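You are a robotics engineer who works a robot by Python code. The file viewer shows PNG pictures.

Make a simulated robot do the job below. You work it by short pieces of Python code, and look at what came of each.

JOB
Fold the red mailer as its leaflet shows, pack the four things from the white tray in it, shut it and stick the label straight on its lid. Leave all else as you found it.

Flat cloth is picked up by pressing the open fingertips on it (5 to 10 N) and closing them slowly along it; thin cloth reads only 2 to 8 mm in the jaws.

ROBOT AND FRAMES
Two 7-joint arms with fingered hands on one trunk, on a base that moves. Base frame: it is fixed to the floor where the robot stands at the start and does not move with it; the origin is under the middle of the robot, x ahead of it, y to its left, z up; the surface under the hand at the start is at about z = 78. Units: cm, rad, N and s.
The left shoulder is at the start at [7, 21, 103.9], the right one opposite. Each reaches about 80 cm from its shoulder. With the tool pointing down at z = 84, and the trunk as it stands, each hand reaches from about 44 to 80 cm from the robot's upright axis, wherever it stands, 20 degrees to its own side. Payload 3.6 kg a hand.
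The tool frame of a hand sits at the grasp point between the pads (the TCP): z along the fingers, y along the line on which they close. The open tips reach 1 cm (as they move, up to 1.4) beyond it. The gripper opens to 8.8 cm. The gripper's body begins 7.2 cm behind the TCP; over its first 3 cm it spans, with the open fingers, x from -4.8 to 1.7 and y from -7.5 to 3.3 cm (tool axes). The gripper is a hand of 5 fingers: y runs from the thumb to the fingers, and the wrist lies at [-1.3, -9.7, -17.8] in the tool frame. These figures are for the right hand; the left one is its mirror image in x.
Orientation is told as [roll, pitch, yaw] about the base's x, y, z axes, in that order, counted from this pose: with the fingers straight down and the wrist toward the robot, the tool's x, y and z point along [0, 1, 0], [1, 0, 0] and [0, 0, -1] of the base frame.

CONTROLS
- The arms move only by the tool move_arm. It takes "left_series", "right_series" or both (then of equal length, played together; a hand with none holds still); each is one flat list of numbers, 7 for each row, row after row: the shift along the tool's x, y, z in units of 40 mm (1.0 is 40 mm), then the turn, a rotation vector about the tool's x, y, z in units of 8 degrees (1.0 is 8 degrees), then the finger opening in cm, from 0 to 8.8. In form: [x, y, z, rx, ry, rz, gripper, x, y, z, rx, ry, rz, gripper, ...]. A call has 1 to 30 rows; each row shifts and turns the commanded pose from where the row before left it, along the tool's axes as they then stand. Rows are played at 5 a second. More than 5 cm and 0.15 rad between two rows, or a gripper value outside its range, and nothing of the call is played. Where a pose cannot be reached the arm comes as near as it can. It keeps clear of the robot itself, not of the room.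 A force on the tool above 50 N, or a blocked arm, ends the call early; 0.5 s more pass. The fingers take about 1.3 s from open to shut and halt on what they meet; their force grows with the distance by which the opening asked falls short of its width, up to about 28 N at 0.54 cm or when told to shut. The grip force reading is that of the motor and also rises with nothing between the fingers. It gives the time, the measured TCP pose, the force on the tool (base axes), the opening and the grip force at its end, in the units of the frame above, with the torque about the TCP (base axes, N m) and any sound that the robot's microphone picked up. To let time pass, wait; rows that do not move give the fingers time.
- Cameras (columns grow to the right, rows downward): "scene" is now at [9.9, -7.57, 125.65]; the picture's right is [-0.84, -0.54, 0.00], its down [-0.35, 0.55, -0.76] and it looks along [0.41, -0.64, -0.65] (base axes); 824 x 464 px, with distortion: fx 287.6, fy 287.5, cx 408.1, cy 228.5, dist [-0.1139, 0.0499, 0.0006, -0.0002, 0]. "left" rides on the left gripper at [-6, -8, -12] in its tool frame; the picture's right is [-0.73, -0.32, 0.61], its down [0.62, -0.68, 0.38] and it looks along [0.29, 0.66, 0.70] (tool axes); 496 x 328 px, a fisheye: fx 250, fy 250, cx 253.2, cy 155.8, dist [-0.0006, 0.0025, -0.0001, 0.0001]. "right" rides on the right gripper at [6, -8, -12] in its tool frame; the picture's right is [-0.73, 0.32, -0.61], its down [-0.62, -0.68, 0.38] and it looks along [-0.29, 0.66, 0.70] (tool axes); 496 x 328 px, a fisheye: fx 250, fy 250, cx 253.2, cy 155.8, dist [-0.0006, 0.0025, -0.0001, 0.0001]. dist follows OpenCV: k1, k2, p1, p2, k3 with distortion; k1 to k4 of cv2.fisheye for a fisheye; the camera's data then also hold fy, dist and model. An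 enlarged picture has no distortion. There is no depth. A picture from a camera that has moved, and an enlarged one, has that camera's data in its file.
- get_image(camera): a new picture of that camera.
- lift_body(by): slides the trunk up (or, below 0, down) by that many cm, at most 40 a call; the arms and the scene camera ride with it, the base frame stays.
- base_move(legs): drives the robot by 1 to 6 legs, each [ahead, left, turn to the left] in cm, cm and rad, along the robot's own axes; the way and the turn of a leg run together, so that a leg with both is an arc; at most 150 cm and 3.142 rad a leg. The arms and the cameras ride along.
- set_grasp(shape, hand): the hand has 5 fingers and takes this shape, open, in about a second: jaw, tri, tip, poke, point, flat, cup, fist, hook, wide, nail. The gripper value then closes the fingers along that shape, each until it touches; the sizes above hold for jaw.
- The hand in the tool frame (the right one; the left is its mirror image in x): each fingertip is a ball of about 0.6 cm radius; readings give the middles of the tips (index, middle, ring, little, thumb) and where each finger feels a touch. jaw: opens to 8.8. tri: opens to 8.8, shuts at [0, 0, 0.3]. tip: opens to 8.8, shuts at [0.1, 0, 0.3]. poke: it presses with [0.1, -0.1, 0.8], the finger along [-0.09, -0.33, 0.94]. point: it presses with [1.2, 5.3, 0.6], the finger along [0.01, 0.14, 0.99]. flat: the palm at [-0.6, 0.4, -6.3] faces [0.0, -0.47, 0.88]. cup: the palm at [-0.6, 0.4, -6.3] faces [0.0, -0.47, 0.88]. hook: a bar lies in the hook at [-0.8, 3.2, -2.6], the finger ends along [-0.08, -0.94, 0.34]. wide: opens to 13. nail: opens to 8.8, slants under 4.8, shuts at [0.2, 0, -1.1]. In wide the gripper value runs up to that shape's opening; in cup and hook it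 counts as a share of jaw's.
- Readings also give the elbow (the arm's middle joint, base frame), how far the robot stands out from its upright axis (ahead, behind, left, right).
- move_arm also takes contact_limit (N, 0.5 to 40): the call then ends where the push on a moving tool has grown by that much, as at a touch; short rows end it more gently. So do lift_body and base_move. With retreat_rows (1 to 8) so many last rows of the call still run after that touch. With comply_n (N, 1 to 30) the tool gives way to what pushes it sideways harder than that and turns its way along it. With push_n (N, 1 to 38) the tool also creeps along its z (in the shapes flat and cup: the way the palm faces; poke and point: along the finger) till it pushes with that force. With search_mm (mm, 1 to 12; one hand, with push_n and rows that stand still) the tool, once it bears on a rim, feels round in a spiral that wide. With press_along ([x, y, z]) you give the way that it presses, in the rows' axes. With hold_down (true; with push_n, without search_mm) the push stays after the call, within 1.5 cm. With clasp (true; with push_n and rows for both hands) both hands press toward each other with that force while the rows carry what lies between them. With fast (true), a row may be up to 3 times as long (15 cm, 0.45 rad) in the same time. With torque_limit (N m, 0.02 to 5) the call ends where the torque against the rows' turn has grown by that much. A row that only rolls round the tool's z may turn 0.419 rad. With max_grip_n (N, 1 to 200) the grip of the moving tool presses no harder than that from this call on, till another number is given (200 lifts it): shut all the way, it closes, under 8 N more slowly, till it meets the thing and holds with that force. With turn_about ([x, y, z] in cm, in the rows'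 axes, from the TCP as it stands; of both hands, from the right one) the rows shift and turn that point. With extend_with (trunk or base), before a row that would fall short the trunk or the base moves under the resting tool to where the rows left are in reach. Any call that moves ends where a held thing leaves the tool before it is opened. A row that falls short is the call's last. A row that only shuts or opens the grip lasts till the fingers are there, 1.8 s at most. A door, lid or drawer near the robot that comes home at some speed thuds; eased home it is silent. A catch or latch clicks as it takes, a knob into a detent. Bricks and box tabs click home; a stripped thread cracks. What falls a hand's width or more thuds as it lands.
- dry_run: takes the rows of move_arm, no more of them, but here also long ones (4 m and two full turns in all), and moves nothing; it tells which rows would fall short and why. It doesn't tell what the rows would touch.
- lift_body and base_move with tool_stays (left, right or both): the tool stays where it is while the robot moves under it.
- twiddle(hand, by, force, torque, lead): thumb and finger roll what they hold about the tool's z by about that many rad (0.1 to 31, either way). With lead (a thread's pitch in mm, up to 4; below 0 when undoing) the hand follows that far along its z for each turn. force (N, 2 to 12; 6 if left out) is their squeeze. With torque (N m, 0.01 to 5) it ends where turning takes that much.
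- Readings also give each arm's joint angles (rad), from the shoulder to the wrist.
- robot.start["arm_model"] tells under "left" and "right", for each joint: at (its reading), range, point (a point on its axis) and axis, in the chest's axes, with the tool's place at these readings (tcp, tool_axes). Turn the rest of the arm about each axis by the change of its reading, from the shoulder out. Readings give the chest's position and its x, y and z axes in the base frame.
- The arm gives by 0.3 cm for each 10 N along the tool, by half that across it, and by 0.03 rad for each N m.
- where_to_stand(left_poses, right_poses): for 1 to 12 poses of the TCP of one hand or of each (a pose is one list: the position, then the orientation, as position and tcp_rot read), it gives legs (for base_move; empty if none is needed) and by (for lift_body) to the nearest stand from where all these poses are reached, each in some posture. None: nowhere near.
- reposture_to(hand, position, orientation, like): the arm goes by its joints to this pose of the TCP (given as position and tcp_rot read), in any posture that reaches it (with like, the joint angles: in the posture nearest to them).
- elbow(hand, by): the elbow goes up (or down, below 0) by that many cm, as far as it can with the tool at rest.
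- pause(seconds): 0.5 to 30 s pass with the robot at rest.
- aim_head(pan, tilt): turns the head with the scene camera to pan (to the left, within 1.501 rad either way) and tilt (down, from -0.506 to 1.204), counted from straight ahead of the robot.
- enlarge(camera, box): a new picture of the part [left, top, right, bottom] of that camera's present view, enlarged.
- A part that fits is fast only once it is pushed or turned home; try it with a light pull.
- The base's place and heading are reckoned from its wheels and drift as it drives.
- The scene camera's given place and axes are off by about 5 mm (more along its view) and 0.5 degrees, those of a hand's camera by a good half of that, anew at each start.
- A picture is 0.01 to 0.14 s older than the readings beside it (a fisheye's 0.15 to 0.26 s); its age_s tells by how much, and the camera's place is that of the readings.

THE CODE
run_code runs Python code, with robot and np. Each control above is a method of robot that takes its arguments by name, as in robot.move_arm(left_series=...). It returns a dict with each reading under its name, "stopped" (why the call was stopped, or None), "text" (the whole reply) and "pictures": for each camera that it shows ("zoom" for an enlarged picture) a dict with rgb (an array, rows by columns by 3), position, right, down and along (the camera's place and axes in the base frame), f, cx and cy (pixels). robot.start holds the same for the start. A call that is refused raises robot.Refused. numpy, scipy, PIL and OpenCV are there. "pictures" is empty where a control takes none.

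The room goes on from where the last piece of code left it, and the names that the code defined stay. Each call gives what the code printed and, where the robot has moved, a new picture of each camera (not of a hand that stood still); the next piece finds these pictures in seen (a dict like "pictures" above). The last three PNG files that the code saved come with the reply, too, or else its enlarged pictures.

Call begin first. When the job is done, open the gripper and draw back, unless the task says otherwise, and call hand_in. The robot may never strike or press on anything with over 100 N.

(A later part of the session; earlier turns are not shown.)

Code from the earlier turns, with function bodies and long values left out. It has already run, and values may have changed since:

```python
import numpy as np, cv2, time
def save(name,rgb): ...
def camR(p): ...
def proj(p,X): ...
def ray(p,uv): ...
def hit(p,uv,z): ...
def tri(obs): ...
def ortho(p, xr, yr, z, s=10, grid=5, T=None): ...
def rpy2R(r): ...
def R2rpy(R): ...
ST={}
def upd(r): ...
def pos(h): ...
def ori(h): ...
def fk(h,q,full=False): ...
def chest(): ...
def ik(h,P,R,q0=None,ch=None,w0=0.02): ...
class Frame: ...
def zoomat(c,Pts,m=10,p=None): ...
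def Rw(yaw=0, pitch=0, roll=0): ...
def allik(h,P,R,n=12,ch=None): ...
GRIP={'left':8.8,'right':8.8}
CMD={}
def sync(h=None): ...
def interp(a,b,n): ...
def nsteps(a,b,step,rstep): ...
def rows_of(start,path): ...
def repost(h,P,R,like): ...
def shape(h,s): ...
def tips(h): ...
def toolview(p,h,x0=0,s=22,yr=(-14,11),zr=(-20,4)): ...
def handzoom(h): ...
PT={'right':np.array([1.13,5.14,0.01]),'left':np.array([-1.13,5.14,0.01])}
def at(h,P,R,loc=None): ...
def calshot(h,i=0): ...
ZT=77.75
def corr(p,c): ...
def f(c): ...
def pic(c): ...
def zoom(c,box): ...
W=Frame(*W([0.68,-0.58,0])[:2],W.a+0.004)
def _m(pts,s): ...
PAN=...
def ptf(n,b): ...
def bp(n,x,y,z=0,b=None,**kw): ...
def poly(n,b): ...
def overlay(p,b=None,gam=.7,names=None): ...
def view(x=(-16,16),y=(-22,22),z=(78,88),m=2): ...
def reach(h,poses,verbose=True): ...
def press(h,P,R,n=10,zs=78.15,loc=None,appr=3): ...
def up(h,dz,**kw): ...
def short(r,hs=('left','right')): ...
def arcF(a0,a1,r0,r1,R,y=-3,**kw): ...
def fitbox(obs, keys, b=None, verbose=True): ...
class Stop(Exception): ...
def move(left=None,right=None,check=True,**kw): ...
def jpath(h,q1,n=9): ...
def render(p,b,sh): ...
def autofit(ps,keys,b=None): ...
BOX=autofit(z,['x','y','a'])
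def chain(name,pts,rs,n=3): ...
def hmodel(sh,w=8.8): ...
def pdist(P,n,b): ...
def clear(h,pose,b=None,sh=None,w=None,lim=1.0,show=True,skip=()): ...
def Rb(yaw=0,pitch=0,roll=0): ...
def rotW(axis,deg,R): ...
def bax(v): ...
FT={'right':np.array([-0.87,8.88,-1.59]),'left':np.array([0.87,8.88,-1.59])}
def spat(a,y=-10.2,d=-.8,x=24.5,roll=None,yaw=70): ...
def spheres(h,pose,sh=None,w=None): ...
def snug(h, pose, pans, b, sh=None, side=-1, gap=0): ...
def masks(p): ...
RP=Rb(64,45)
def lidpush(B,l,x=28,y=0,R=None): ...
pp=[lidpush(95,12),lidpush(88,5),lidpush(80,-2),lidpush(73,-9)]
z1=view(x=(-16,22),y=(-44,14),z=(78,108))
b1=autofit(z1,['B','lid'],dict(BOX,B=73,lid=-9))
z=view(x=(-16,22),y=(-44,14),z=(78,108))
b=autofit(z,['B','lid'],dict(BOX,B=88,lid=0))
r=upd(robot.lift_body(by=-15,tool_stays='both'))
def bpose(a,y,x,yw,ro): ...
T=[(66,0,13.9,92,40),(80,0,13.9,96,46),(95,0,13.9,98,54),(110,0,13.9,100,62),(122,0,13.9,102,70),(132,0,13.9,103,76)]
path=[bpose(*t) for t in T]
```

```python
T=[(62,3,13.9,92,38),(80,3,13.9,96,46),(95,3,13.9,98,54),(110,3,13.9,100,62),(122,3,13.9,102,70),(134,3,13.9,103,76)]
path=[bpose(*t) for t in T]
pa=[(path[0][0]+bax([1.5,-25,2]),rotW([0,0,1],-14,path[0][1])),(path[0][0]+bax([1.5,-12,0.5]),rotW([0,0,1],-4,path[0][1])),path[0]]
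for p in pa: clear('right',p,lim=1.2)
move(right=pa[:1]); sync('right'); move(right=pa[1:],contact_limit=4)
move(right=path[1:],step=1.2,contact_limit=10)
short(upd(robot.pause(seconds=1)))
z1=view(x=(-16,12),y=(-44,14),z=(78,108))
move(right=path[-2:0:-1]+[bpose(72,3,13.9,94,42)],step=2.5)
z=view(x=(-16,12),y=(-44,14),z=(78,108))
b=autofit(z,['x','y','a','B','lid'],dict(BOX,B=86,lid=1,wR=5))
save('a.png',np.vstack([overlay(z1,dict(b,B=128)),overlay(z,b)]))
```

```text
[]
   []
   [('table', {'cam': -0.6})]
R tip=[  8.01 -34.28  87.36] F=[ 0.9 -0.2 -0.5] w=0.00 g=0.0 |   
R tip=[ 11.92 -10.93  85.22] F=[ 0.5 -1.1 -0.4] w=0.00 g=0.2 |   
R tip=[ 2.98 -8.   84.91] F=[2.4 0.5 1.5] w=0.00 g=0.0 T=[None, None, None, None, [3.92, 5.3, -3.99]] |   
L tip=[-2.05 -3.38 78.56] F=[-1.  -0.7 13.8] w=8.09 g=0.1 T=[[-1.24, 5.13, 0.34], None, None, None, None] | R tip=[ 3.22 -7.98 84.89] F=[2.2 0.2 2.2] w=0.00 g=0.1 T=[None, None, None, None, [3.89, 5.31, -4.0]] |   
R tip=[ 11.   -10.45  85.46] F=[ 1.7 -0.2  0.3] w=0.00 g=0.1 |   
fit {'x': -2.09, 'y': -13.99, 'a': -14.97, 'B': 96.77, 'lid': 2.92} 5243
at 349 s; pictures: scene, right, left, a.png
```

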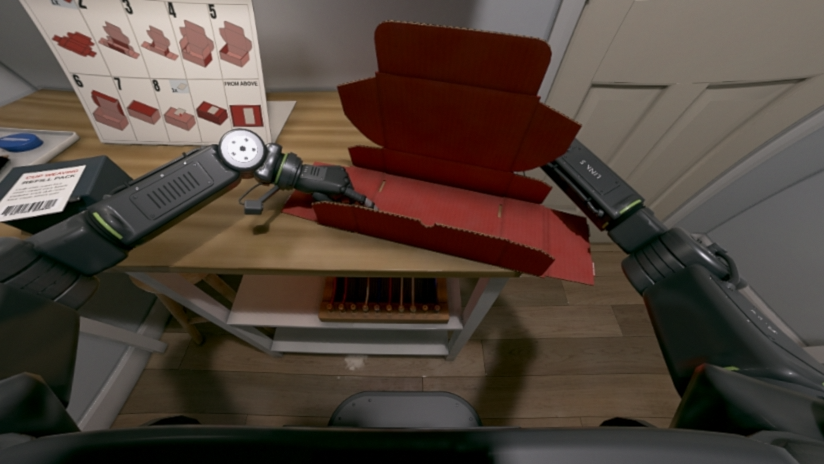

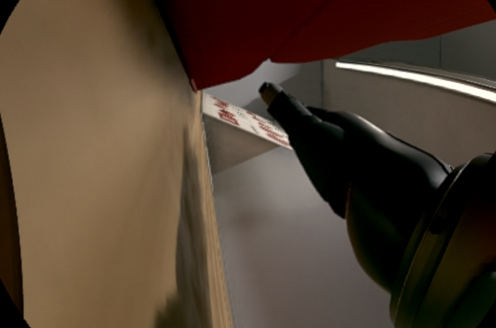

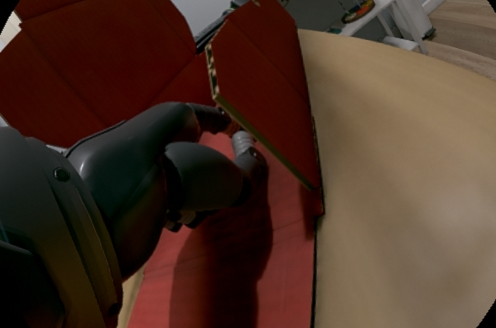

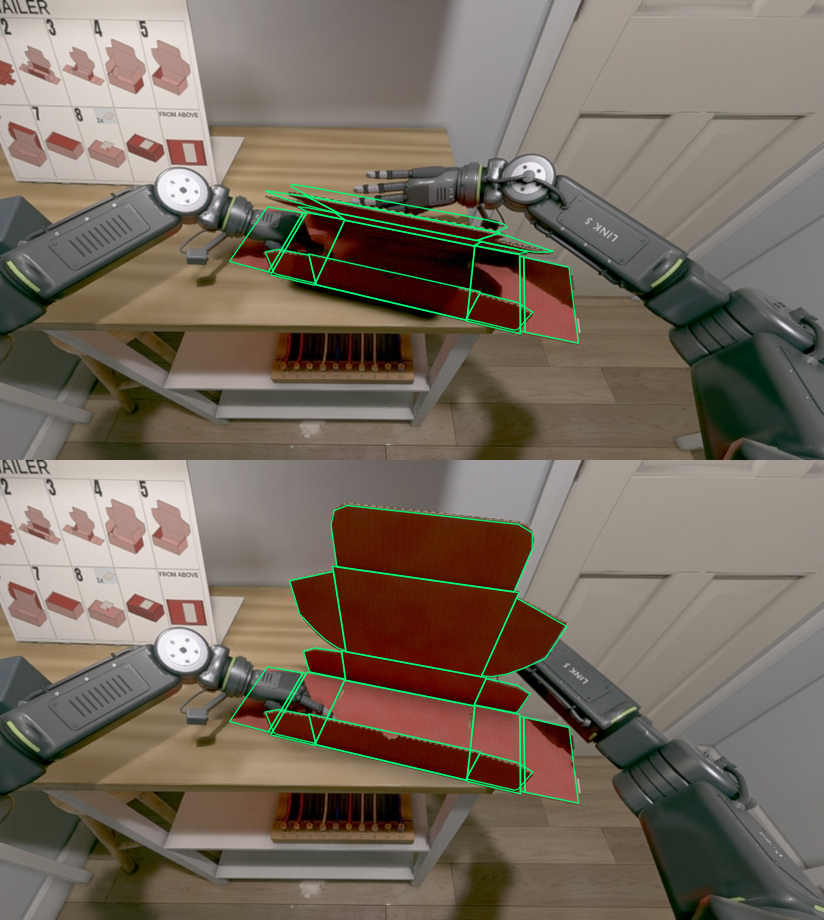

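```python
BOX.update({k:b[k] for k in('x','y','a','B','lid')})
lib7=r'''
def pdist(P,n,b):
    R,t=ptf(n,b); L=(P-t)@R; c=np.array(PAN[n][3],float); e=np.roll(c,-1,0)-c; q=L[...,None,:2]-c
    tt=np.clip((q*e).sum(-1)/(e*e).sum(-1),0,1); d=np.linalg.norm(q-tt[...,None]*e,axis=-1).min(-1)
    cr=e[:,0]*q[...,1]-e[:,1]*q[...,0]; ins=(cr>=-1e-6).all(-1)|(cr<=1e-6).all(-1)
    return np.hypot(np.where(ins,0,d),L[...,2])-.15
def tdist(X): return np.linalg.norm(np.maximum(np.stack([-13.8-X[...,0],-28-X[...,1],X[...,2]-ZT],-1),0),axis=-1)
def shoulder(h): c,C=chest(); return W.inv(c+C@np.array([6.82,21 if h=='left' else -21,0]))
def other_spheres(h):
    o='left' if h=='right' else 'right'; X,r,_=spheres(o,(W.inv(pos(o)),ori(o))); el=W.inv(ST[o+'_elbow']); wr=X[_.index('wrist')]
    return np.r_[X,[wr+(el-wr)*t for t in(.15,.3,.45,.6,.8)]],np.r_[r,[4.2]*5]
def plan(h,steps,nom,sh=None,w=None,loc=None,yaws=range(0,131,10),pitches=range(-30,61,10),rolls=(-30,-15,0,15,30),margin=1.2,free=('iT','i2'),smooth=1.,other=True,show=True,wn=1.):
    # steps: (tip position in W, box state, panels the fingertip may touch); angles for the right hand, mirrored for the left
    sg=1 if h=='right' else -1; M=hmodel(sh or ST[h+'_shape'],GRIP[h] if w is None else w); nm=np.array([m[0] for m in M]); r=np.array([m[2] for m in M])
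    L=np.array([m[1] for m in M],float)*np.array([sg,1,1]); loc=PT[h] if loc is None else np.asarray(loc,float); fr=np.isin(nm,free)
    G=np.array([(y,p,ro) for y in yaws for p in pitches for ro in rolls],float)
    Rs=np.array([Rb(sg*y,p,sg*ro) for y,p,ro in G]); rel=np.einsum('gij,sj->gsi',W.R.T@Rs,L-loc); wi=list(nm).index('wrist')
    O=other_spheres(h) if other else None; C=[]; D=[]
    for P,b,tp in steps:
        X=rel+np.asarray(P); d=tdist(X)-r; d[:,fr]=9
        for n in PAN:
            dd=pdist(X,n,b)-r
            if n in tp: dd[:,fr]=9; dd[:,nm=='i1']+=.6
            elif n in('base','SL','SR','IL','IR','ML','MR') or True: dd[:,fr]+=.6
            d=np.minimum(d,dd)
        if O is not None:
            Xs=X[:,::2]; do=(np.linalg.norm(Xs[:,:,None]-O[0][None,None,::2],axis=-1)-O[1][::2]).min(-1)-r[::2]-1; d[:,::2]=np.minimum(d[:,::2],do)
        dm=d.min(1); ds=np.linalg.norm(X[:,wi]-shoulder(h),axis=1)
        C.append(np.maximum(0,margin-dm)**2*10+np.maximum(0,-dm)*30+np.maximum(0,ds-56)**2+np.maximum(0,29-ds)**2+wn*(((G-np.array(nom))/np.array([50,40,30]))**2).sum(1)); D.append((dm,nm[d.argmin(1)]))
    S=smooth*(((G[:,None]-G[None])/20)**2).sum(-1); acc=C[0]; bk=[]
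    for c in C[1:]:
        T=acc[:,None]+S; bk.append(T.argmin(0)); acc=T.min(0)+c
    i=int(acc.argmin()); idx=[i]
    for k in bk[::-1]: i=int(k[i]); idx.append(i)
    idx=idx[::-1]
    if show: print([(tuple(int(v) for v in G[i]),round(float(D[k][0][i]),1),str(D[k][1][i])) for k,i in enumerate(idx)])
    return [at(h,steps[k][0],Rs[i],loc) for k,i in enumerate(idx)]
def cur(h): return (W.inv(CMD[h][0]),CMD[h][1])
def pathclear(h,path,b=None,lim=.5,skip=(),sh=None,w=None,raise_=True):
    b=BOX if b is None else b; a=cur(h); worst={}; O=other_spheres(h)
    for p in path:
        p=(a[0] if p[0] is None else np.asarray(p[0],float),a[1] if p[1] is None else p[1])
        for q in interp(a+(0,),p+(0,),nsteps(a,p,1,.08)):
            X,r,nm=spheres(h,q,sh,w)
            for n in list(PAN)+['table','other']:
                if n in skip: continue
                d=(tdist(X) if n=='table' else (np.linalg.norm(X[:,None]-O[0],axis=-1)-O[1]).min(1) if n=='other' else pdist(X,n,b))-r; i=d.argmin()
                if d[i]<min(lim,worst.get(n,(9,))[0]): worst[n]=(round(float(d[i]),1),nm[i])
        a=p
    if worst and raise_: raise Stop('near '+str(worst))
    return worst
def travel(h,path,lim=.5,skip=(),b=None,**kw):
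    pathclear(h,path,b=b,lim=lim,skip=skip); return move(**{h:path},**kw)
'''
open('lib7.py','w').write(lib7); exec(lib7)
p=cur('right')
travel('right',[(p[0]+bax([1,-4,3]),p[1]),(p[0]+bax([2,-15,4]),rotW([0,0,1],-6,p[1])),at('right',bp('base',15,-25,12),Rb(80,35),FT['right'])],lim=0.2)
shape('right','point'); GRIP['right']=8.8
hp=plan('left',[(bp('base',-1,-1,.75),BOX,('base',))],(70,10,0),other=False)
up('left',1.5,quiet=True); sync()
travel('left',[(hp[0][0]+bax([0,6,3]),hp[0][1]),(hp[0][0]+[0,0,2],hp[0][1])],lim=.3)
print(ST['left_joint angles'],ST['right_joint angles'])
```

```text
R tip=[  4.13 -41.99  89.53] F=[0.6 0.5 0.7] w=0.00 g=0.1 |   
[((70, 10, 0), 1.4, 't2')]
L tip=[ -3.37 -14.78  80.4 ] F=[ 1.1  0.1 -0.1] w=0.00 g=0.0 |   
[1.274, 0.663, -1.325, 1.894, 1.642, -0.929, -0.382] [0.831, 1.351, -0.864, 1.326, -0.456, 1.206, 1.63]
at 357 s; pictures: scene, right, left
```

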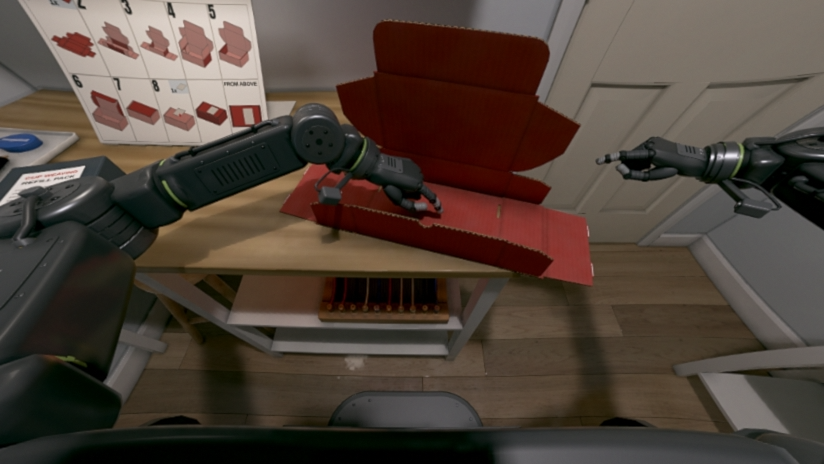

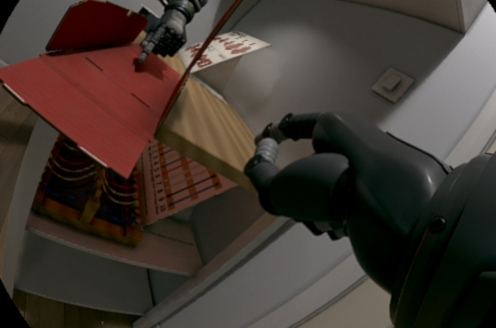

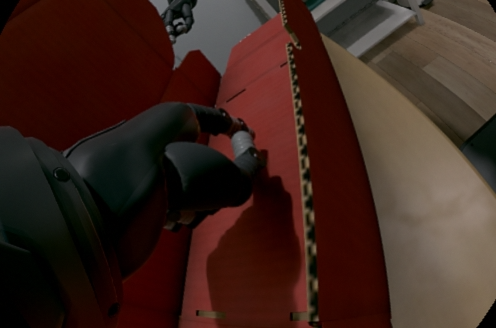

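```python
RLh=hp[0][1]
press('left',bp('base',-1,-1)[:2],RLh,13)
r=upd(robot.lift_body(by=14,tool_stays='both')); sync(); short(r)
def st(n,x,y,z,tp=None,**kw):
    b=dict(BOX,**kw); return (bp(n,x,y,z,b),b,tp or (n,))
S=[st('lid',26,-8.5,3),st('lid',26,-8.5,.8),st('lid',26,-8.5,.8,B=90,lid=0),st('lid',26,-8.5,.8,B=83,lid=-4)]
pp=plan('right',S,(50,25,0))
travel('right',[at('right',bp('base',4,-25,15),Rb(62,28)),at('right',bp('base',0,-20,18),pp[0][1]),pp[0]]); sync('right')
move(right=pp[1:],step=1,contact_limit=5)
z1=view(x=(-16,12),y=(-44,14),z=(78,108)); b1=autofit(z1,['B','lid'],dict(BOX,B=83,lid=-4))
move(right=[pp[1],pp[0]])
z=view(x=(-16,12),y=(-44,14),z=(78,108)); b=autofit(z,['x','y','a','B','lid'],dict(BOX,B=89,lid=1))
save('a.png',overlay(z,b))
```

```text
L tip=[ -3.38 -14.97  78.92] F=[-0.6  0.9  0.8] w=0.00 g=0.1 T=[[-1.19, 5.26, 0.4], None, None, None, None] |  STOP:stopped in row 5 (left hand): the force on the tool changed by as much as was asked; the c 
pressed left [ -3.38 -14.97  78.92] [ -3.35 -14.99  78.78] [ 1.6  4.  12.2]
L tip=[ -3.5  -15.13  78.6 ] F=[-0.6  3.3 12.9] w=0.00 g=0.0 T=[[-1.31, 5.37, 0.31], None, None, None, None] | R tip=[  3.33 -43.09  86.55] F=[ 0.1  0.6 -0.3] w=8.06 g=0.1 |   
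[((40, 60, 0), 2.2, 'l1'), ((30, 60, 0), 1.2, 'l1'), ((30, 60, 0), 1.1, 'l1'), ((30, 50, 0), 1.2, 'l1')]
R tip=[ -2.26 -22.66  95.55] F=[ 0.7 -0.3  0.4] w=8.06 g=0.1 |   
R tip=[  4.87 -24.47  96.53] F=[-0.2  0.2 -1. ] w=8.06 g=0.0 |   
fit {'B': 81.21, 'lid': 0.08} 6092
R tip=[ -2.67 -22.79  95.78] F=[-0.3 -0.4 -0.6] w=8.06 g=0.1 |   
fit {'x': -2.11, 'y': -13.81, 'a': -15.25, 'B': 85.27, 'lid': -1.06} 6384
at 372 s; pictures: scene, right, left, a.png
```

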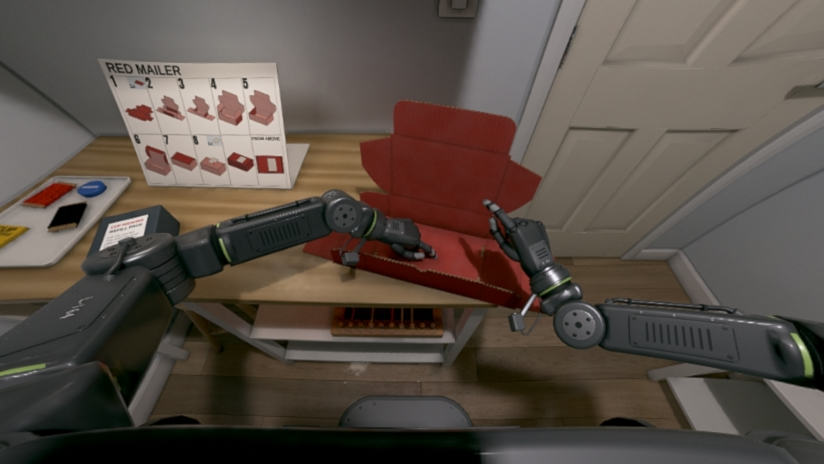

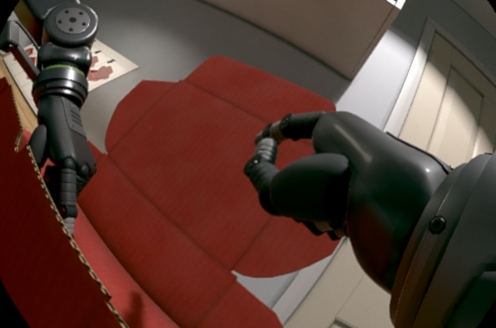

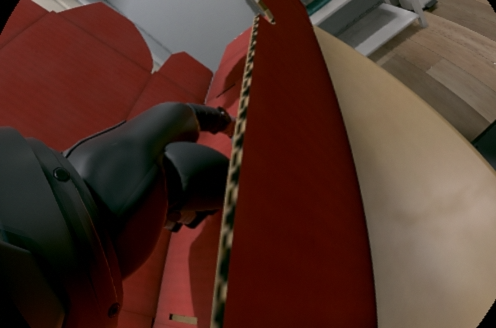

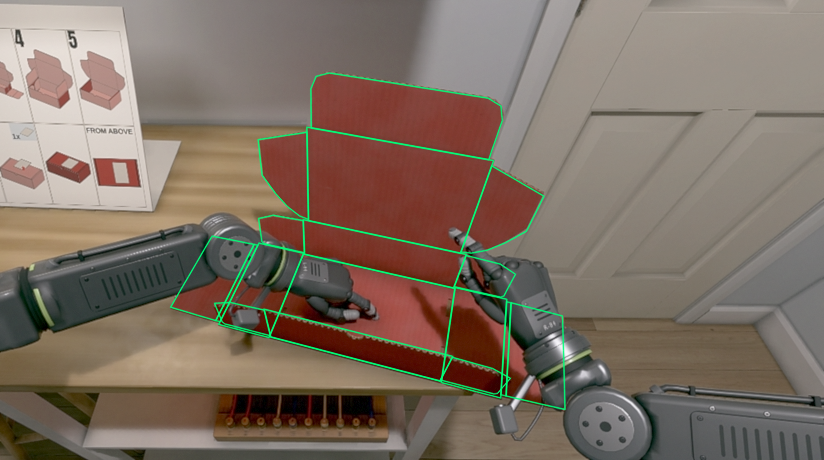

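```python
BOX.update({k:b[k] for k in('x','y','a','B','lid')}); BOX['wR']=5
def earsteps(n,angs,hz=2.6,r=5.7):
    sx=-1 if n[1]=='F' else 1; sy=1 if n[2]=='L' else -1
    return [st(n,sx*(7.65+hz),sy*(11.85+r),-3.0,**{n:angs[0]})]+[st(n,sx*(7.65+hz),sy*(11.85+r),-.8,**{n:a}) for a in angs]
A=[0,20,40,60,80,100,115,128,140]
S=earsteps('eFR',A); pp=plan('right',S,(65,15,0))
print(reach('right',pp,False)[::3])
```

```text
[((60, 30, 0), 3.1, 'm1'), ((60, 30, 0), 1.1, 'i1'), ((60, 20, 0), 1.2, 'i1'), ((60, 20, 0), 1.4, 'i1'), ((60, 20, 0), 1.4, 'i1'), ((60, 20, 0), 1.4, 'i1'), ((60, 20, 0), 1.3, 'i1'), ((70, 20, 0), 1.2, 'i1'), ((80, 20, 0), 1.2, 'i1'), ((80, 20, 0), 1.1, 'i1')]
[(0.0, [0.77, 1.59, -1.95, 2.25, 1.28, 0.5, -0.5]), (0.0, [0.9, 1.57, -1.78, 2.24, 1.89, 0.13, -0.9]), (0.0, [1.23, 1.38, -2.06, 2.21, 2.58, 0.22, -1.48]), (0.0, [1.28, 1.25, -2.01, 2.05, 2.55, -0.13, -1.53])]
at 372 s; pictures: none, as the robot has not moved
```

```python
travel('right',[at('right',bp('base',-2,-22,17),Rb(55,30)),(pp[0][0]+bax([0,-4,9]),pp[0][1]),pp[0]]); sync('right')
move(right=pp[1:],step=1.2,contact_limit=5); short(upd(robot.pause(seconds=1)))
z1=view(x=(-18,8),y=(-38,-12),z=(78,88))
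move(right=[pp[-2],pp[-3],pp[-4],(pp[-5][0]+bax([0,-2,0]),pp[-5][1])],step=2.5)
z=view(x=(-18,8),y=(-38,-12),z=(78,88))
nm=['base','F','eFR','eBR','B','SR']
save('a.png',np.vstack([overlay(z1,dict(BOX,eFR=137),names=nm),overlay(z,dict(BOX,eFR=90),names=nm)])); print(ST['right_joint angles'])
```

```text
R tip=[-17.43 -27.77  80.43] F=[0.3 0.1 0.2] w=8.06 g=0.0 |   
R tip=[ -7.26 -20.56  80.81] F=[-0. -1.  1.] w=8.06 g=0.0 T=[[1.65, 5.75, 0.38], None, None, None, None] |   
L tip=[ -3.57 -15.28  78.62] F=[-0.6  2.  13.9] w=0.00 g=0.0 T=[[-1.26, 5.29, 0.33], None, None, None, None] | R tip=[ -7.31 -20.77  80.7 ] F=[-0.2 -0.5  0.2] w=8.06 g=0.0 T=[[1.57, 5.7, 0.48], None, None, None, None] |   
R tip=[ -7.93 -28.05  80.72] F=[ 0.  -0.3 -1. ] w=8.06 g=0.0 |   
[1.22, 1.492, -2.049, 2.19, 2.149, 0.112, -1.091]
at 386 s; pictures: scene, right, a.png
```

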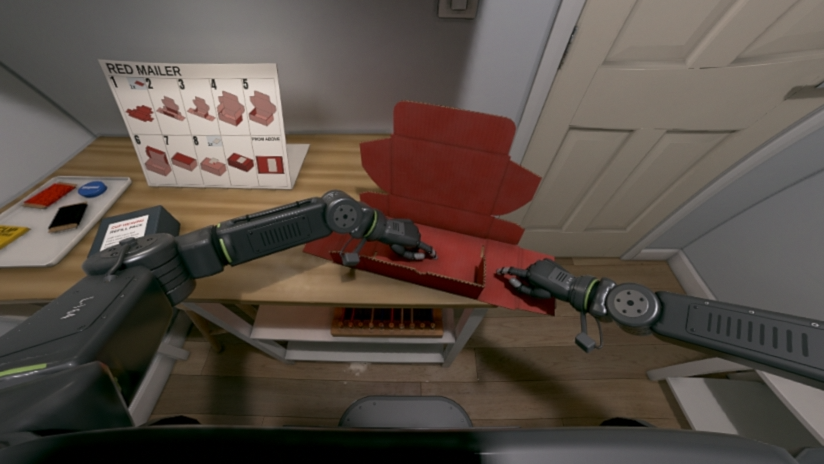

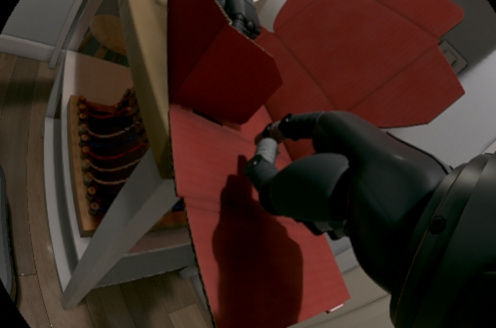

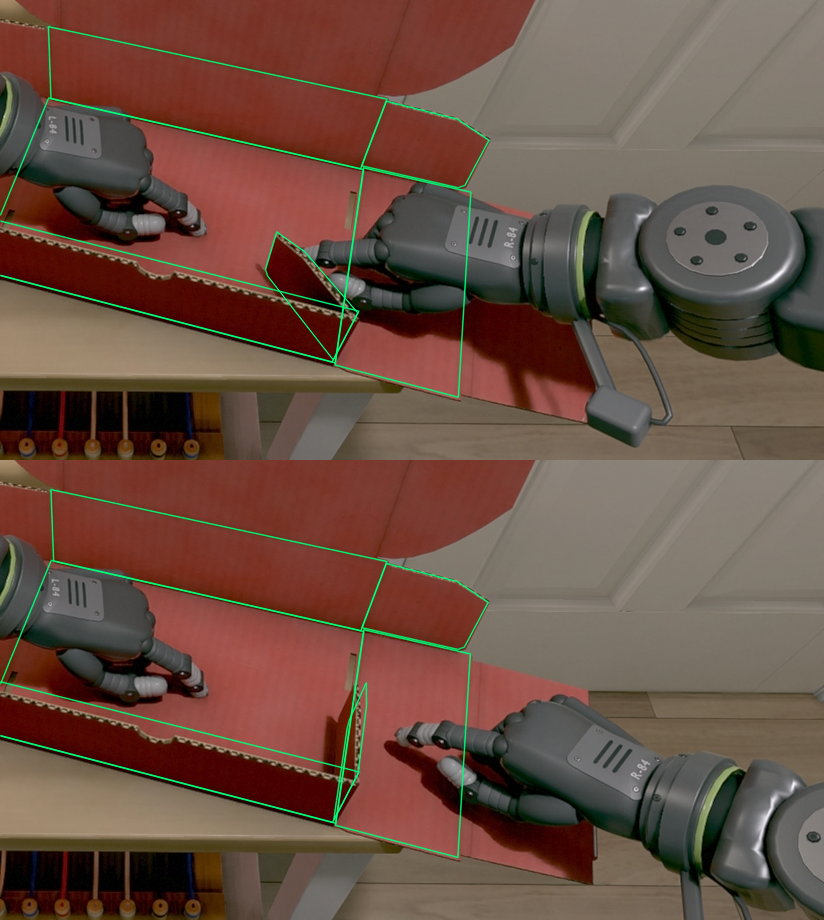

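```python
BOX.update(eFR=94,F=87)
S=earsteps('eBR',A,hz=2.4); pp=plan('right',S,(75,15,0))
pre=[(cur('right')[0]+bax([2,-8,2]),cur('right')[1]),(pp[0][0]+bax([0,-5,1]),pp[0][1]),pp[0]]
print(pathclear('right',pre,raise_=False,lim=1))
move(right=pre+pp[1:],dry=True)
```

```text
[((80, 20, 15), 2.2, 'tT'), ((90, 20, 15), 1.0, 'i1'), ((80, 20, 15), 1.1, 'i1'), ((80, 20, 15), 1.4, 'i1'), ((80, 20, 0), 1.2, 'i1'), ((70, 20, 0), 1.3, 'i1'), ((70, 20, 0), 1.4, 'i1'), ((70, 20, 0), 1.5, 'tT'), ((70, 20, 0), 1.3, 't2'), ((70, 30, 0), 1.3, 'l1')]
{}
right hand would fall short: row 1 (row 1: the arm can't take that pose from this posture; short by 0.6 cm and 0.0 rad; another posture of the arm reaches the last pose; with extend_with the robot looks for a place from which the rows are in reach)
right fingertips at the last pose, as now bent (base frame): [[36.9, -82.9, 81.0], [33.1, -89.7, 82.3], [33.8, -90.9, 82.4], [34.3, -91.8, 82.7], [34.3, -85.2, 81.5]]
at 386 s; pictures: scene
```

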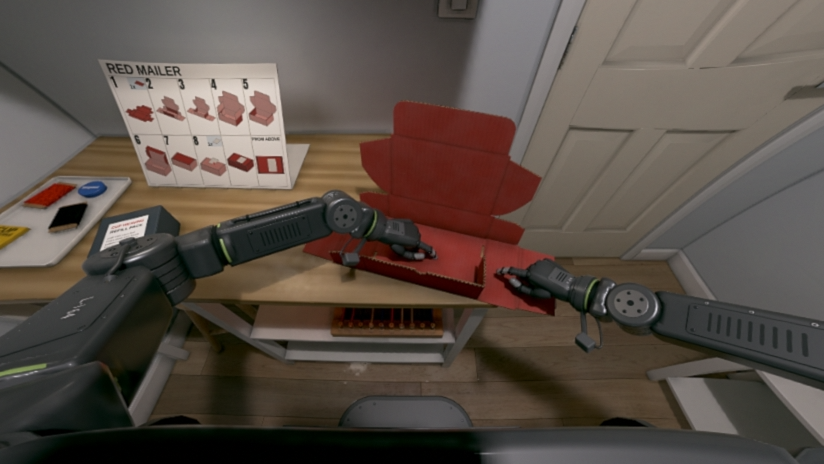

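```python
r=upd(robot.elbow(hand='right',by=-8)); short(r); print(ST['right_joint angles']); sync('right')
up('right',bax([2,-8,5]),step=1.5)
r=upd(robot.base_move(legs=[[-4,0,0]],tool_stays='both')); short(r)
r=upd(robot.lift_body(by=-8,tool_stays='both')); short(r); sync(); print(W.inv(chest()[0]),ST['right_joint angles'],ST['left_joint angles'])
z=view(x=(-16,12),y=(-44,14),z=(78,108)); b=autofit(z,['x','y','a','B','lid'])
save('a.png',overlay(z,b))
```

```text
L tip=[ -3.49 -15.25  78.71] F=[-0.4  1.4 12.9] w=8.07 g=0.1 T=[[-1.29, 5.42, 0.3], None, None, None, None] | R tip=[ -7.96 -28.09  80.67] F=[-0.4  0.2 -0.4] w=8.06 g=0.1 |   
[1.154, 1.506, -1.965, 2.203, 2.276, 0.096, -1.218]
Traceback (most recent call last):
  File "code51", line 3, in <module>
    up('right',bax([2,-8,5]),step=1.5)
    ~~^^^^^^^^^^^^^^^^^^^^^^^^^^^^^^^^
  File "code18", line 9, in up
    return move(**{h:[(W.inv(CMD[h][0])+np.array([0,0,dz]) if np.isscalar(dz) else W.inv(CMD[h][0])+np.array(dz),None)]},**kw)
  File "code24", line 10, in move
    raise Stop([l[:420] for l in r['text'].split('\n') if 'short' in l])
Stop: ["right hand would fall short: row 2 (row 2: the arm can't take that pose from this posture; short by 0.6 cm and 0.0 rad; another posture of the arm reaches the last pose; with extend_with the robot looks for a place from which the rows are in reach)"]
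at 387 s; pictures: scene
```

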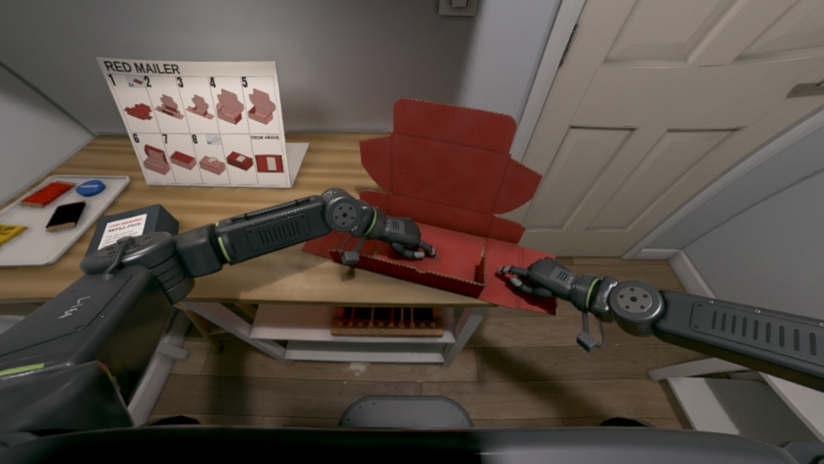

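```python
def jcheck(h,q1,lim=1.0,n=16):
    q0=np.array(ST[h+'_joint angles']); c,C=chest(); p0,_=fk(h,q0); off=pos(h)-(C@p0+c); path=[]
    for t in np.linspace(0,1,n)[1:]:
        p,R=fk(h,q0+(q1-q0)*t); path.append((W.inv(C@p+c+off),C@R))
    return pathclear(h,path,lim=lim,raise_=False),path
def repose(h,pose,like,lim=1.0):
    q,e=ik(h,W(pose[0]),pose[1],like,w0=.05); w,path=jcheck(h,q,lim); print(np.round(q,2),round(e,2),w)
    if w or e>.3: raise Stop('repose')
    return repost(h,pose[0],pose[1],q)
repose('right',at('right',bp('base',4,-24,10),Rb(70,5)),[0.8,1.2,-1.3,1.9,1.9,-.55,-.8])
r=upd(robot.base_move(legs=[[-4,0,0]],tool_stays='both')); short(r)
r=upd(robot.lift_body(by=-8,tool_stays='both')); short(r); sync(); print(W.inv(chest()[0]),ST['right_joint angles'],ST['left_joint angles'])
z=view(x=(-16,12),y=(-44,14),z=(78,108)); b=autofit(z,['x','y','a','B','lid'])
save('a.png',overlay(z,b))
```

```text
[ 0.9   1.6  -1.21  1.97  2.05 -0.71 -0.9 ] 0.0 {}
R tip=[ -4.46 -37.92  88.04] F=[ 0.9  0.6 -0.5] w=8.06 g=0.1 |   
[1.344, 1.604, -1.656, 1.976, 2.03, -0.71, -0.892]
L tip=[ -3.34 -15.18  78.73] F=[ 0.4  1.2 12.6] w=8.07 g=0.1 T=[[-1.37, 5.37, 0.4], None, None, None, None] | R tip=[ -4.38 -37.98  88.11] F=[-0.3 -0.4 -0.3] w=8.06 g=0.0 |   
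L tip=[ -3.33 -15.19  78.67] F=[-1.2  1.  13.6] w=8.07 g=0.0 T=[[-1.29, 5.41, 0.3], None, None, None, None] | R tip=[ -4.39 -38.01  88.11] F=[-0.2 -0.1  0.5] w=8.06 g=0.0 |   
[-51.73401252  -9.0480652  106.01      ] [1.459, 1.524, -1.501, 1.887, 2.028, -0.941, -0.749] [1.112, 0.569, -1.335, 1.63, 1.662, -0.852, -0.665]
fit {'x': -2.12, 'y': -13.85, 'a': -15.32, 'B': 85.0, 'lid': -0.08} 5594
at 393 s; pictures: scene, right, a.png
```

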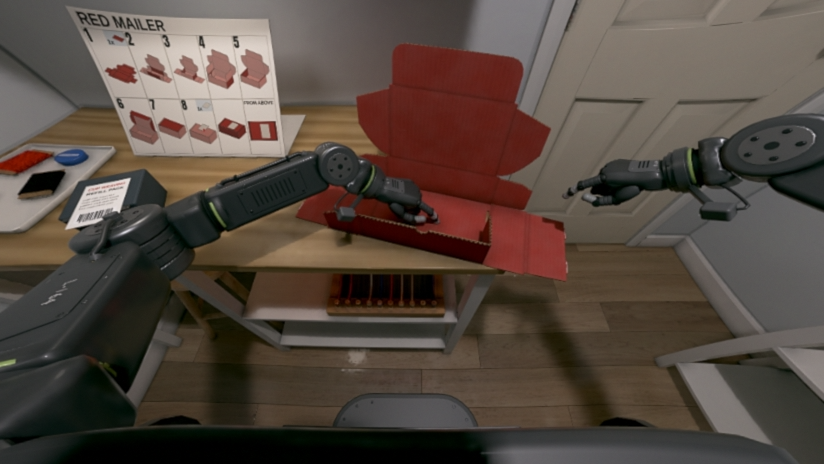

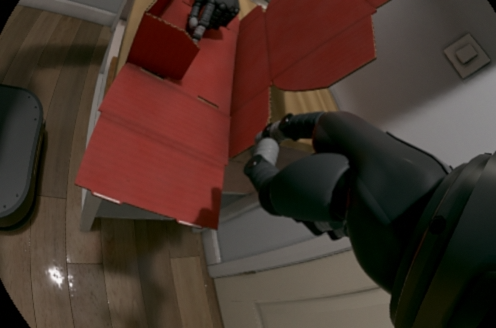

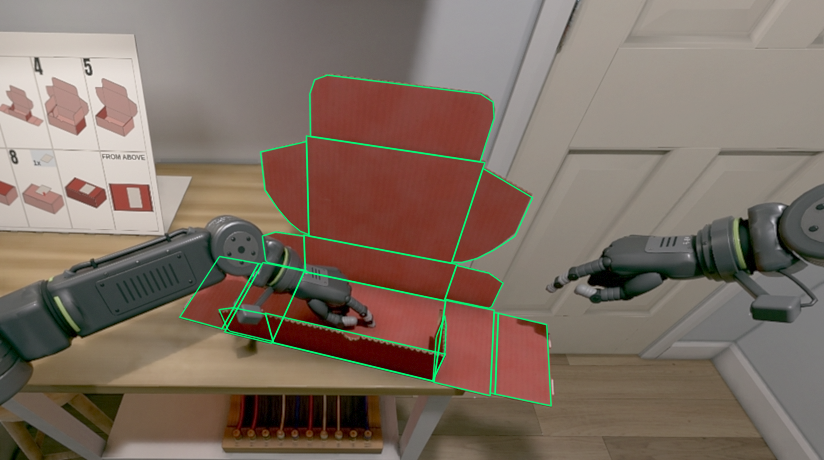

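```python
BOX.update({k:b[k] for k in('x','y','a','B','lid')})
S=earsteps('eBR',A,hz=2.4); pp=plan('right',S,(75,10,0),pitches=range(-10,21,10))
travel('right',[(pp[0][0]+bax([0,-5,2]),pp[0][1]),pp[0]]); sync('right')
move(right=pp[1:],step=1.2,contact_limit=5); short(upd(robot.pause(seconds=1)))
z1=view(x=(-18,12),y=(-38,-12),z=(78,88))
move(right=[pp[-2],pp[-3],pp[-4],(pp[-5][0]+bax([0,-2,0]),pp[-5][1]),(pp[-5][0]+bax([-1,-7,2]),pp[-5][1])],step=2.5)
z=view(x=(-18,12),y=(-38,-12),z=(78,88))
nm=['base','F','eFR','eBR','B','SR','lid']
save('a.png',np.vstack([overlay(z1,dict(BOX,eBR=137),names=nm),overlay(z,dict(BOX,eBR=90),names=nm)])); print(ST['right_joint angles'])
```

```text
[((80, 20, 15), 2.2, 'tT'), ((90, 20, 15), 1.0, 'i1'), ((80, 20, 15), 1.1, 'i1'), ((80, 20, 15), 1.4, 'i1'), ((80, 20, 0), 1.2, 'i1'), ((70, 20, 0), 1.3, 'i1'), ((70, 20, 0), 1.4, 'i1'), ((70, 20, 0), 1.5, 'tT'), ((70, 20, 0), 1.3, 't2'), ((70, 20, 0), 0.9, 'palm')]
R tip=[  3.6  -33.55  80.05] F=[-0.3  0.1  0.2] w=8.06 g=0.1 |   
R tip=[ -1.24 -22.51  80.64] F=[-3.4 -1.5  0. ] w=0.02 g=0.1 T=[[0.89, 5.75, 0.47], None, None, None, None] |  STOP:stopped in row 21 (right hand): the force on the tool changed by as much as was asked; the 
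L tip=[ -3.29 -15.24  78.6 ] F=[-0.3 -0.5 12.8] w=8.06 g=0.2 T=[[-1.33, 5.38, 0.34], None, None, None, None] | R tip=[ -1.1  -22.58  80.71] F=[-3.2 -2.3  1.2] w=8.07 g=0.0 T=[[0.77, 5.85, 0.41], None, None, None, None] |   
R tip=[ -6.14 -33.87  82.96] F=[-0.6 -0.8 -0.1] w=8.07 g=0.0 |   
[1.157, 1.571, -1.522, 1.977, 2.419, -0.522, -1.232]
at 406 s; pictures: scene, right, left, a.png
```

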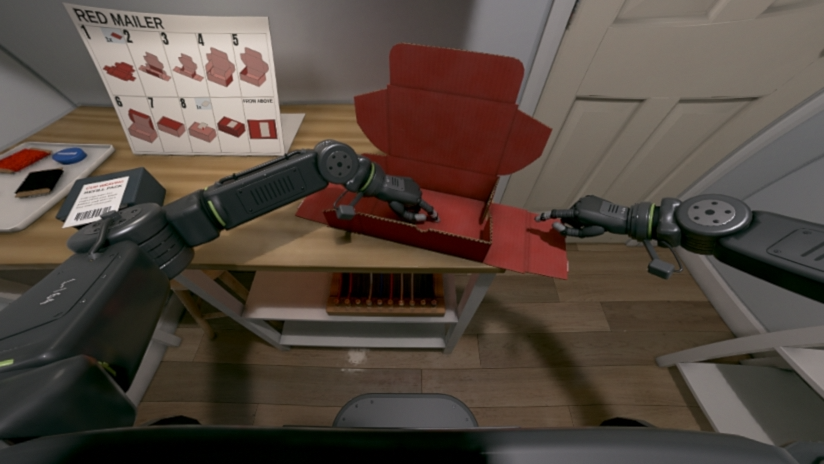

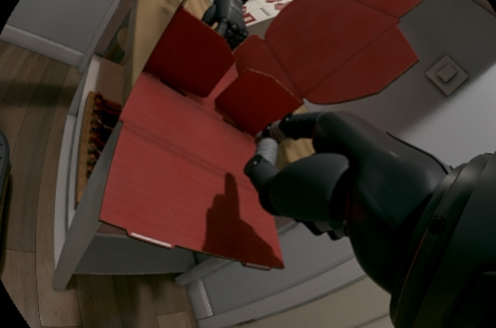

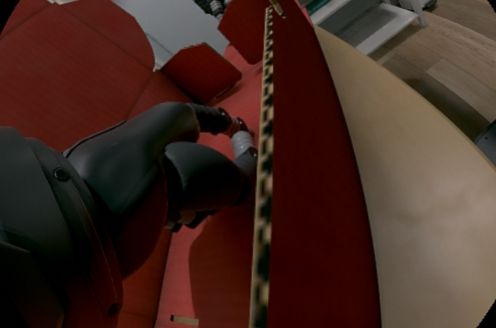

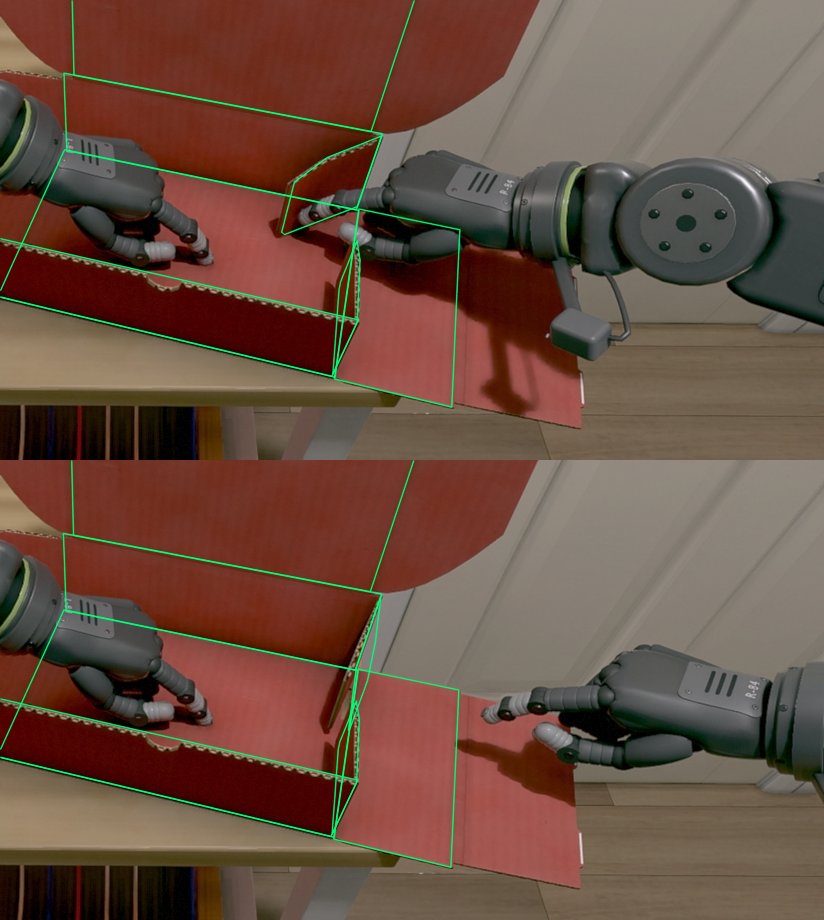

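```python
BOX.update(eBR=100,B=86.5)
up('left',1.5,quiet=True); sync()
travel('left',[(cur('left')[0]+bax([1,1,8]),None),at('left',bp('base',0,22,14),Rb(-60,10))],lim=-0.3)
hp=plan('right',[(bp('base',-0.5,1,.75),BOX,('base',))],(70,10,0),pitches=range(0,21,5))
RRh=hp[0][1]
travel('right',[(cur('right')[0]+[0,0,8],None),(hp[0][0]+[0,0,10],RRh),(hp[0][0]+[0,0,3],RRh)]); sync('right')
press('right',bp('base',-0.5,1)[:2],RRh,13,zs=78.0)
S=earsteps('eFL',[0,20,40,60,80,100,115,128,137]); pp=plan('left',S,(55,10,0),pitches=range(-10,21,10))
print(reach('left',pp,False)[::3])
```

```text
L tip=[ 3.9   7.47 92.17] F=[ 0.3  0.1 -0.9] w=8.05 g=0.1 |   
[((70, 5, 0), 1.7, 't2')]
R tip=[ -2.29 -12.65  81.85] F=[-0.2 -0.  -0.7] w=8.07 g=0.0 |   
R tip=[ -2.2  -12.55  78.57] F=[-0.1  0.1  1.2] w=0.00 g=0.0 T=[[1.18, 5.33, 0.41], None, None, None, None] |  STOP:stopped in row 4 (right hand): the force on the tool changed by as much as was asked; the  
pressed right [ -2.2  -12.55  78.57] [ -2.03 -12.07  78.68] [-2.  -2.2  9.4]
[((50, 20, 0), 2.6, 't2'), ((50, 20, 0), 1.0, 'i1'), ((50, 20, 0), 1.2, 'i1'), ((50, 20, 0), 1.3, 'i1'), ((50, 20, 0), 1.4, 'i1'), ((50, 20, 0), 1.3, 'i1'), ((60, 20, 0), 1.3, 'i1'), ((60, 20, 0), 1.2, 'i1'), ((70, 20, 0), 1.2, 'i1'), ((80, 20, 0), 1.2, 'i1')]
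[(0.0, [0.87, 1.34, -1.25, 2.04, 2.06, -0.51, -0.97]), (0.0, [0.97, 1.15, -1.26, 1.87, 1.98, -0.58, -0.88]), (0.0, [1.02, 0.93, -1.25, 1.71, 2.0, -0.73, -0.96]), (0.0, [1.08, 0.74, -1.24, 1.48, 2.14, -1.05, -1.27])]
at 418 s; pictures: scene, right, left
```

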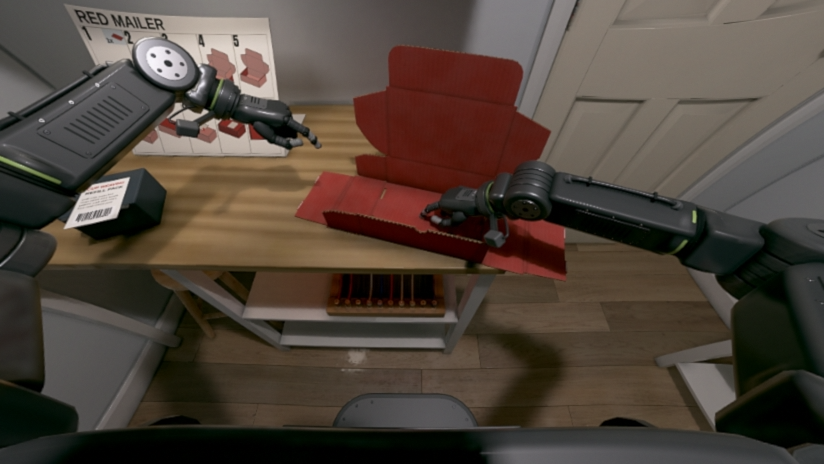

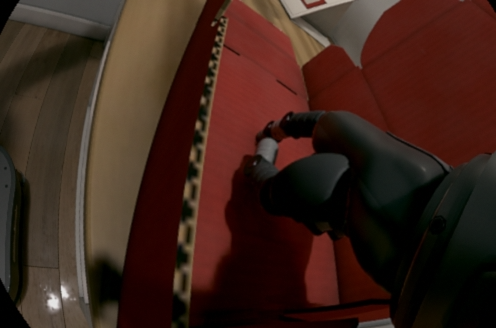

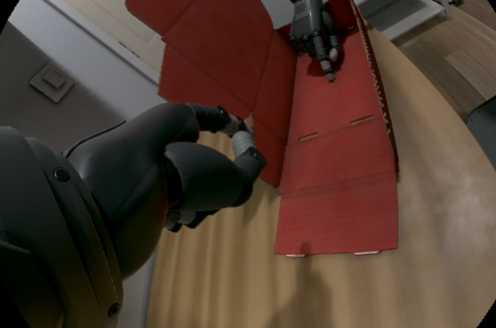

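```python
z=view(x=(-16,12),y=(-44,14),z=(78,108)); b=autofit(z,['x','y','a','B','lid']); BOX.update({k:b[k] for k in('x','y','a','B','lid')})
S=earsteps('eFL',[0,20,40,60,80,100,115,128,138]); pp=plan('left',S,(55,10,0),pitches=range(-10,21,10))
travel('left',[(pp[0][0]+bax([0,3,10]),pp[0][1]),pp[0]]); sync('left')
move(left=pp[1:],step=1.2,contact_limit=4); upd(robot.pause(seconds=1))
move(left=[pp[-2],pp[-3],pp[-4],(pp[-5][0]+bax([0,2,0]),pp[-5][1]),(pp[-5][0]+bax([1,7,3]),pp[-5][1])],step=2.5)
BOX.update(eFL=94)
z=view(x=(-14,16),y=(-14,12),z=(78,88))
nm=['base','F','eFL','eBL','B','SL','lid']
save('a.png',overlay(z,names=nm))
S=earsteps('eBL',[0,20,40,60,80,100,115,126,134],hz=2.4); pp=plan('left',S,(65,10,0),pitches=range(-10,21,10))
pre=[(pp[0][0]+bax([-2,5,3]),pp[0][1]),pp[0]]; print(pathclear('left',pre,raise_=False)); move(left=pre+pp[1:],dry=True)
for p in pp[:3]:
    X,r,n_=spheres('left',p); print(np.round(X[[n_.index('wrist'),n_.index('flange')]],1))
```

```text
fit {'x': -2.03, 'y': -13.69, 'a': -15.34, 'B': 85.51, 'lid': 3.4} 4736
[((50, 20, 0), 2.6, 't2'), ((50, 20, 0), 1.0, 'i1'), ((50, 20, 0), 1.2, 'i1'), ((50, 20, 0), 1.3, 'i1'), ((50, 20, 0), 1.4, 'i1'), ((50, 20, 0), 1.3, 'i1'), ((60, 20, 0), 1.3, 'i1'), ((60, 20, 0), 1.2, 'i1'), ((70, 20, 0), 1.2, 'i1'), ((80, 20, 0), 1.2, 'i1')]
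L tip=[-7.64  6.2  80.52] F=[-0.7  0.3 -0.4] w=8.05 g=0.2 |   
L tip=[-3.21 -5.11 80.78] F=[0.8 0.4 0.1] w=0.00 g=0.0 T=[[-1.72, 5.66, 0.46], None, None, None, None] |   
L tip=[ 2.26  6.07 83.95] F=[-0.1 -0.3 -0.3] w=0.00 g=0.2 |   
[((60, 20, 0), 0.6, 'tT'), ((50, 20, 15), 0.2, 'i1'), ((50, 20, 15), 0.7, 'tT'), ((60, 20, 15), 1.2, 'i1'), ((70, 20, 0), 1.1, 'i1'), ((70, 20, 0), 1.3, 'i1'), ((70, 20, 0), 1.4, 'i1'), ((70, 20, 0), 1.4, 'tT'), ((70, 20, 0), 1.2, 't2'), ((70, 20, 0), 1.3, 't2')]
{}
every row is in reach
left fingertips at the last pose, as now bent (base frame): [[43.2, -68.0, 80.7], [45.7, -61.0, 83.2], [47.0, -60.8, 83.5], [48.1, -60.7, 83.9], [43.1, -64.7, 81.9]]
[[10.3 20.4 91.7]
 [12.  13.9 88.2]]
[[ 9.1 21.7 90.7]
 [10.5 15.  87.4]]
[[ 7.1 22.1 90.9]
 [ 8.6 15.5 87.5]]
at 432 s; pictures: scene, right, left, a.png
```

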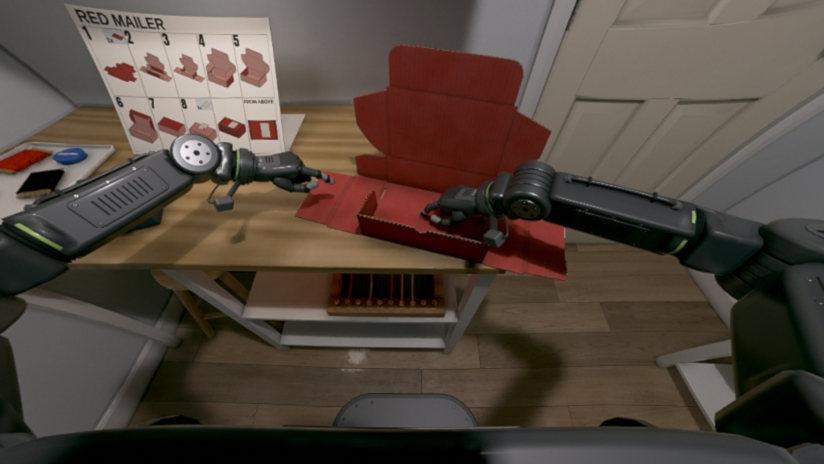

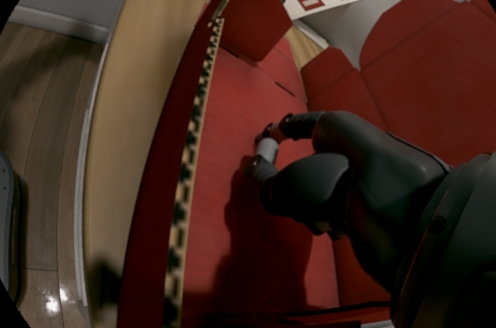

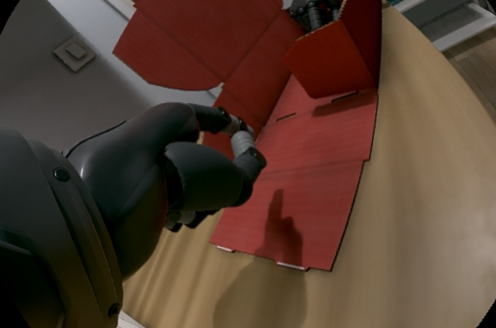

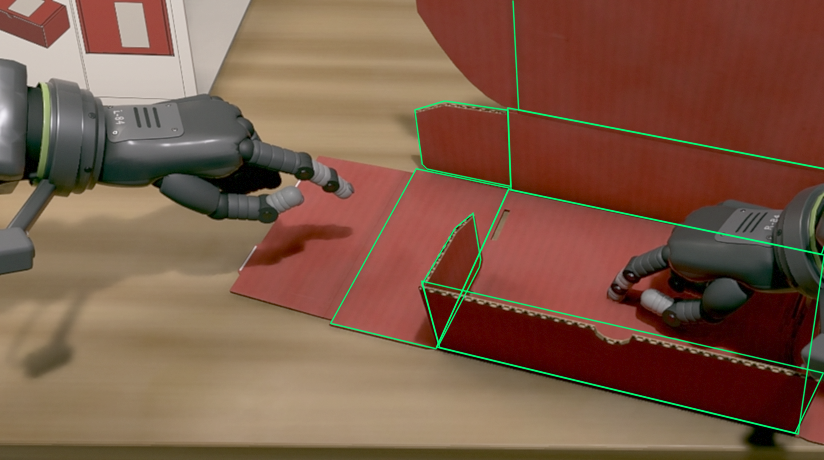

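```python
BOX.update(F=85)
move(left=pre,contact_limit=3); sync('left')
move(left=pp[1:],step=1.2,contact_limit=4); upd(robot.pause(seconds=1))
move(left=[pp[-2],pp[-3],pp[-4],(pp[-5][0]+bax([0,2,0]),pp[-5][1]),(pp[-5][0]+bax([-1,7,4]),pp[-5][1])],step=2.5)
BOX.update(eBL=94)
z=view(x=(-16,14),y=(-30,6),z=(78,88))
nm=['base','F','eFL','eBL','eFR','eBR','B','SL','lid']
save('a.png',overlay(z,names=nm))
```

```text
L tip=[13.18  0.09 80.38] F=[0.3 0.4 0.8] w=0.00 g=0.0 |   
L tip=[ 3.09 -6.59 80.59] F=[-1.1 -0.2  0.1] w=0.00 g=0.0 T=[[-1.04, 5.82, 0.43], None, None, None, None] |   
L tip=[ 4.67  5.58 84.7 ] F=[-0.5 -0.9  1.1] w=0.00 g=0.0 |
at 449 s; pictures: scene, left, a.png
```

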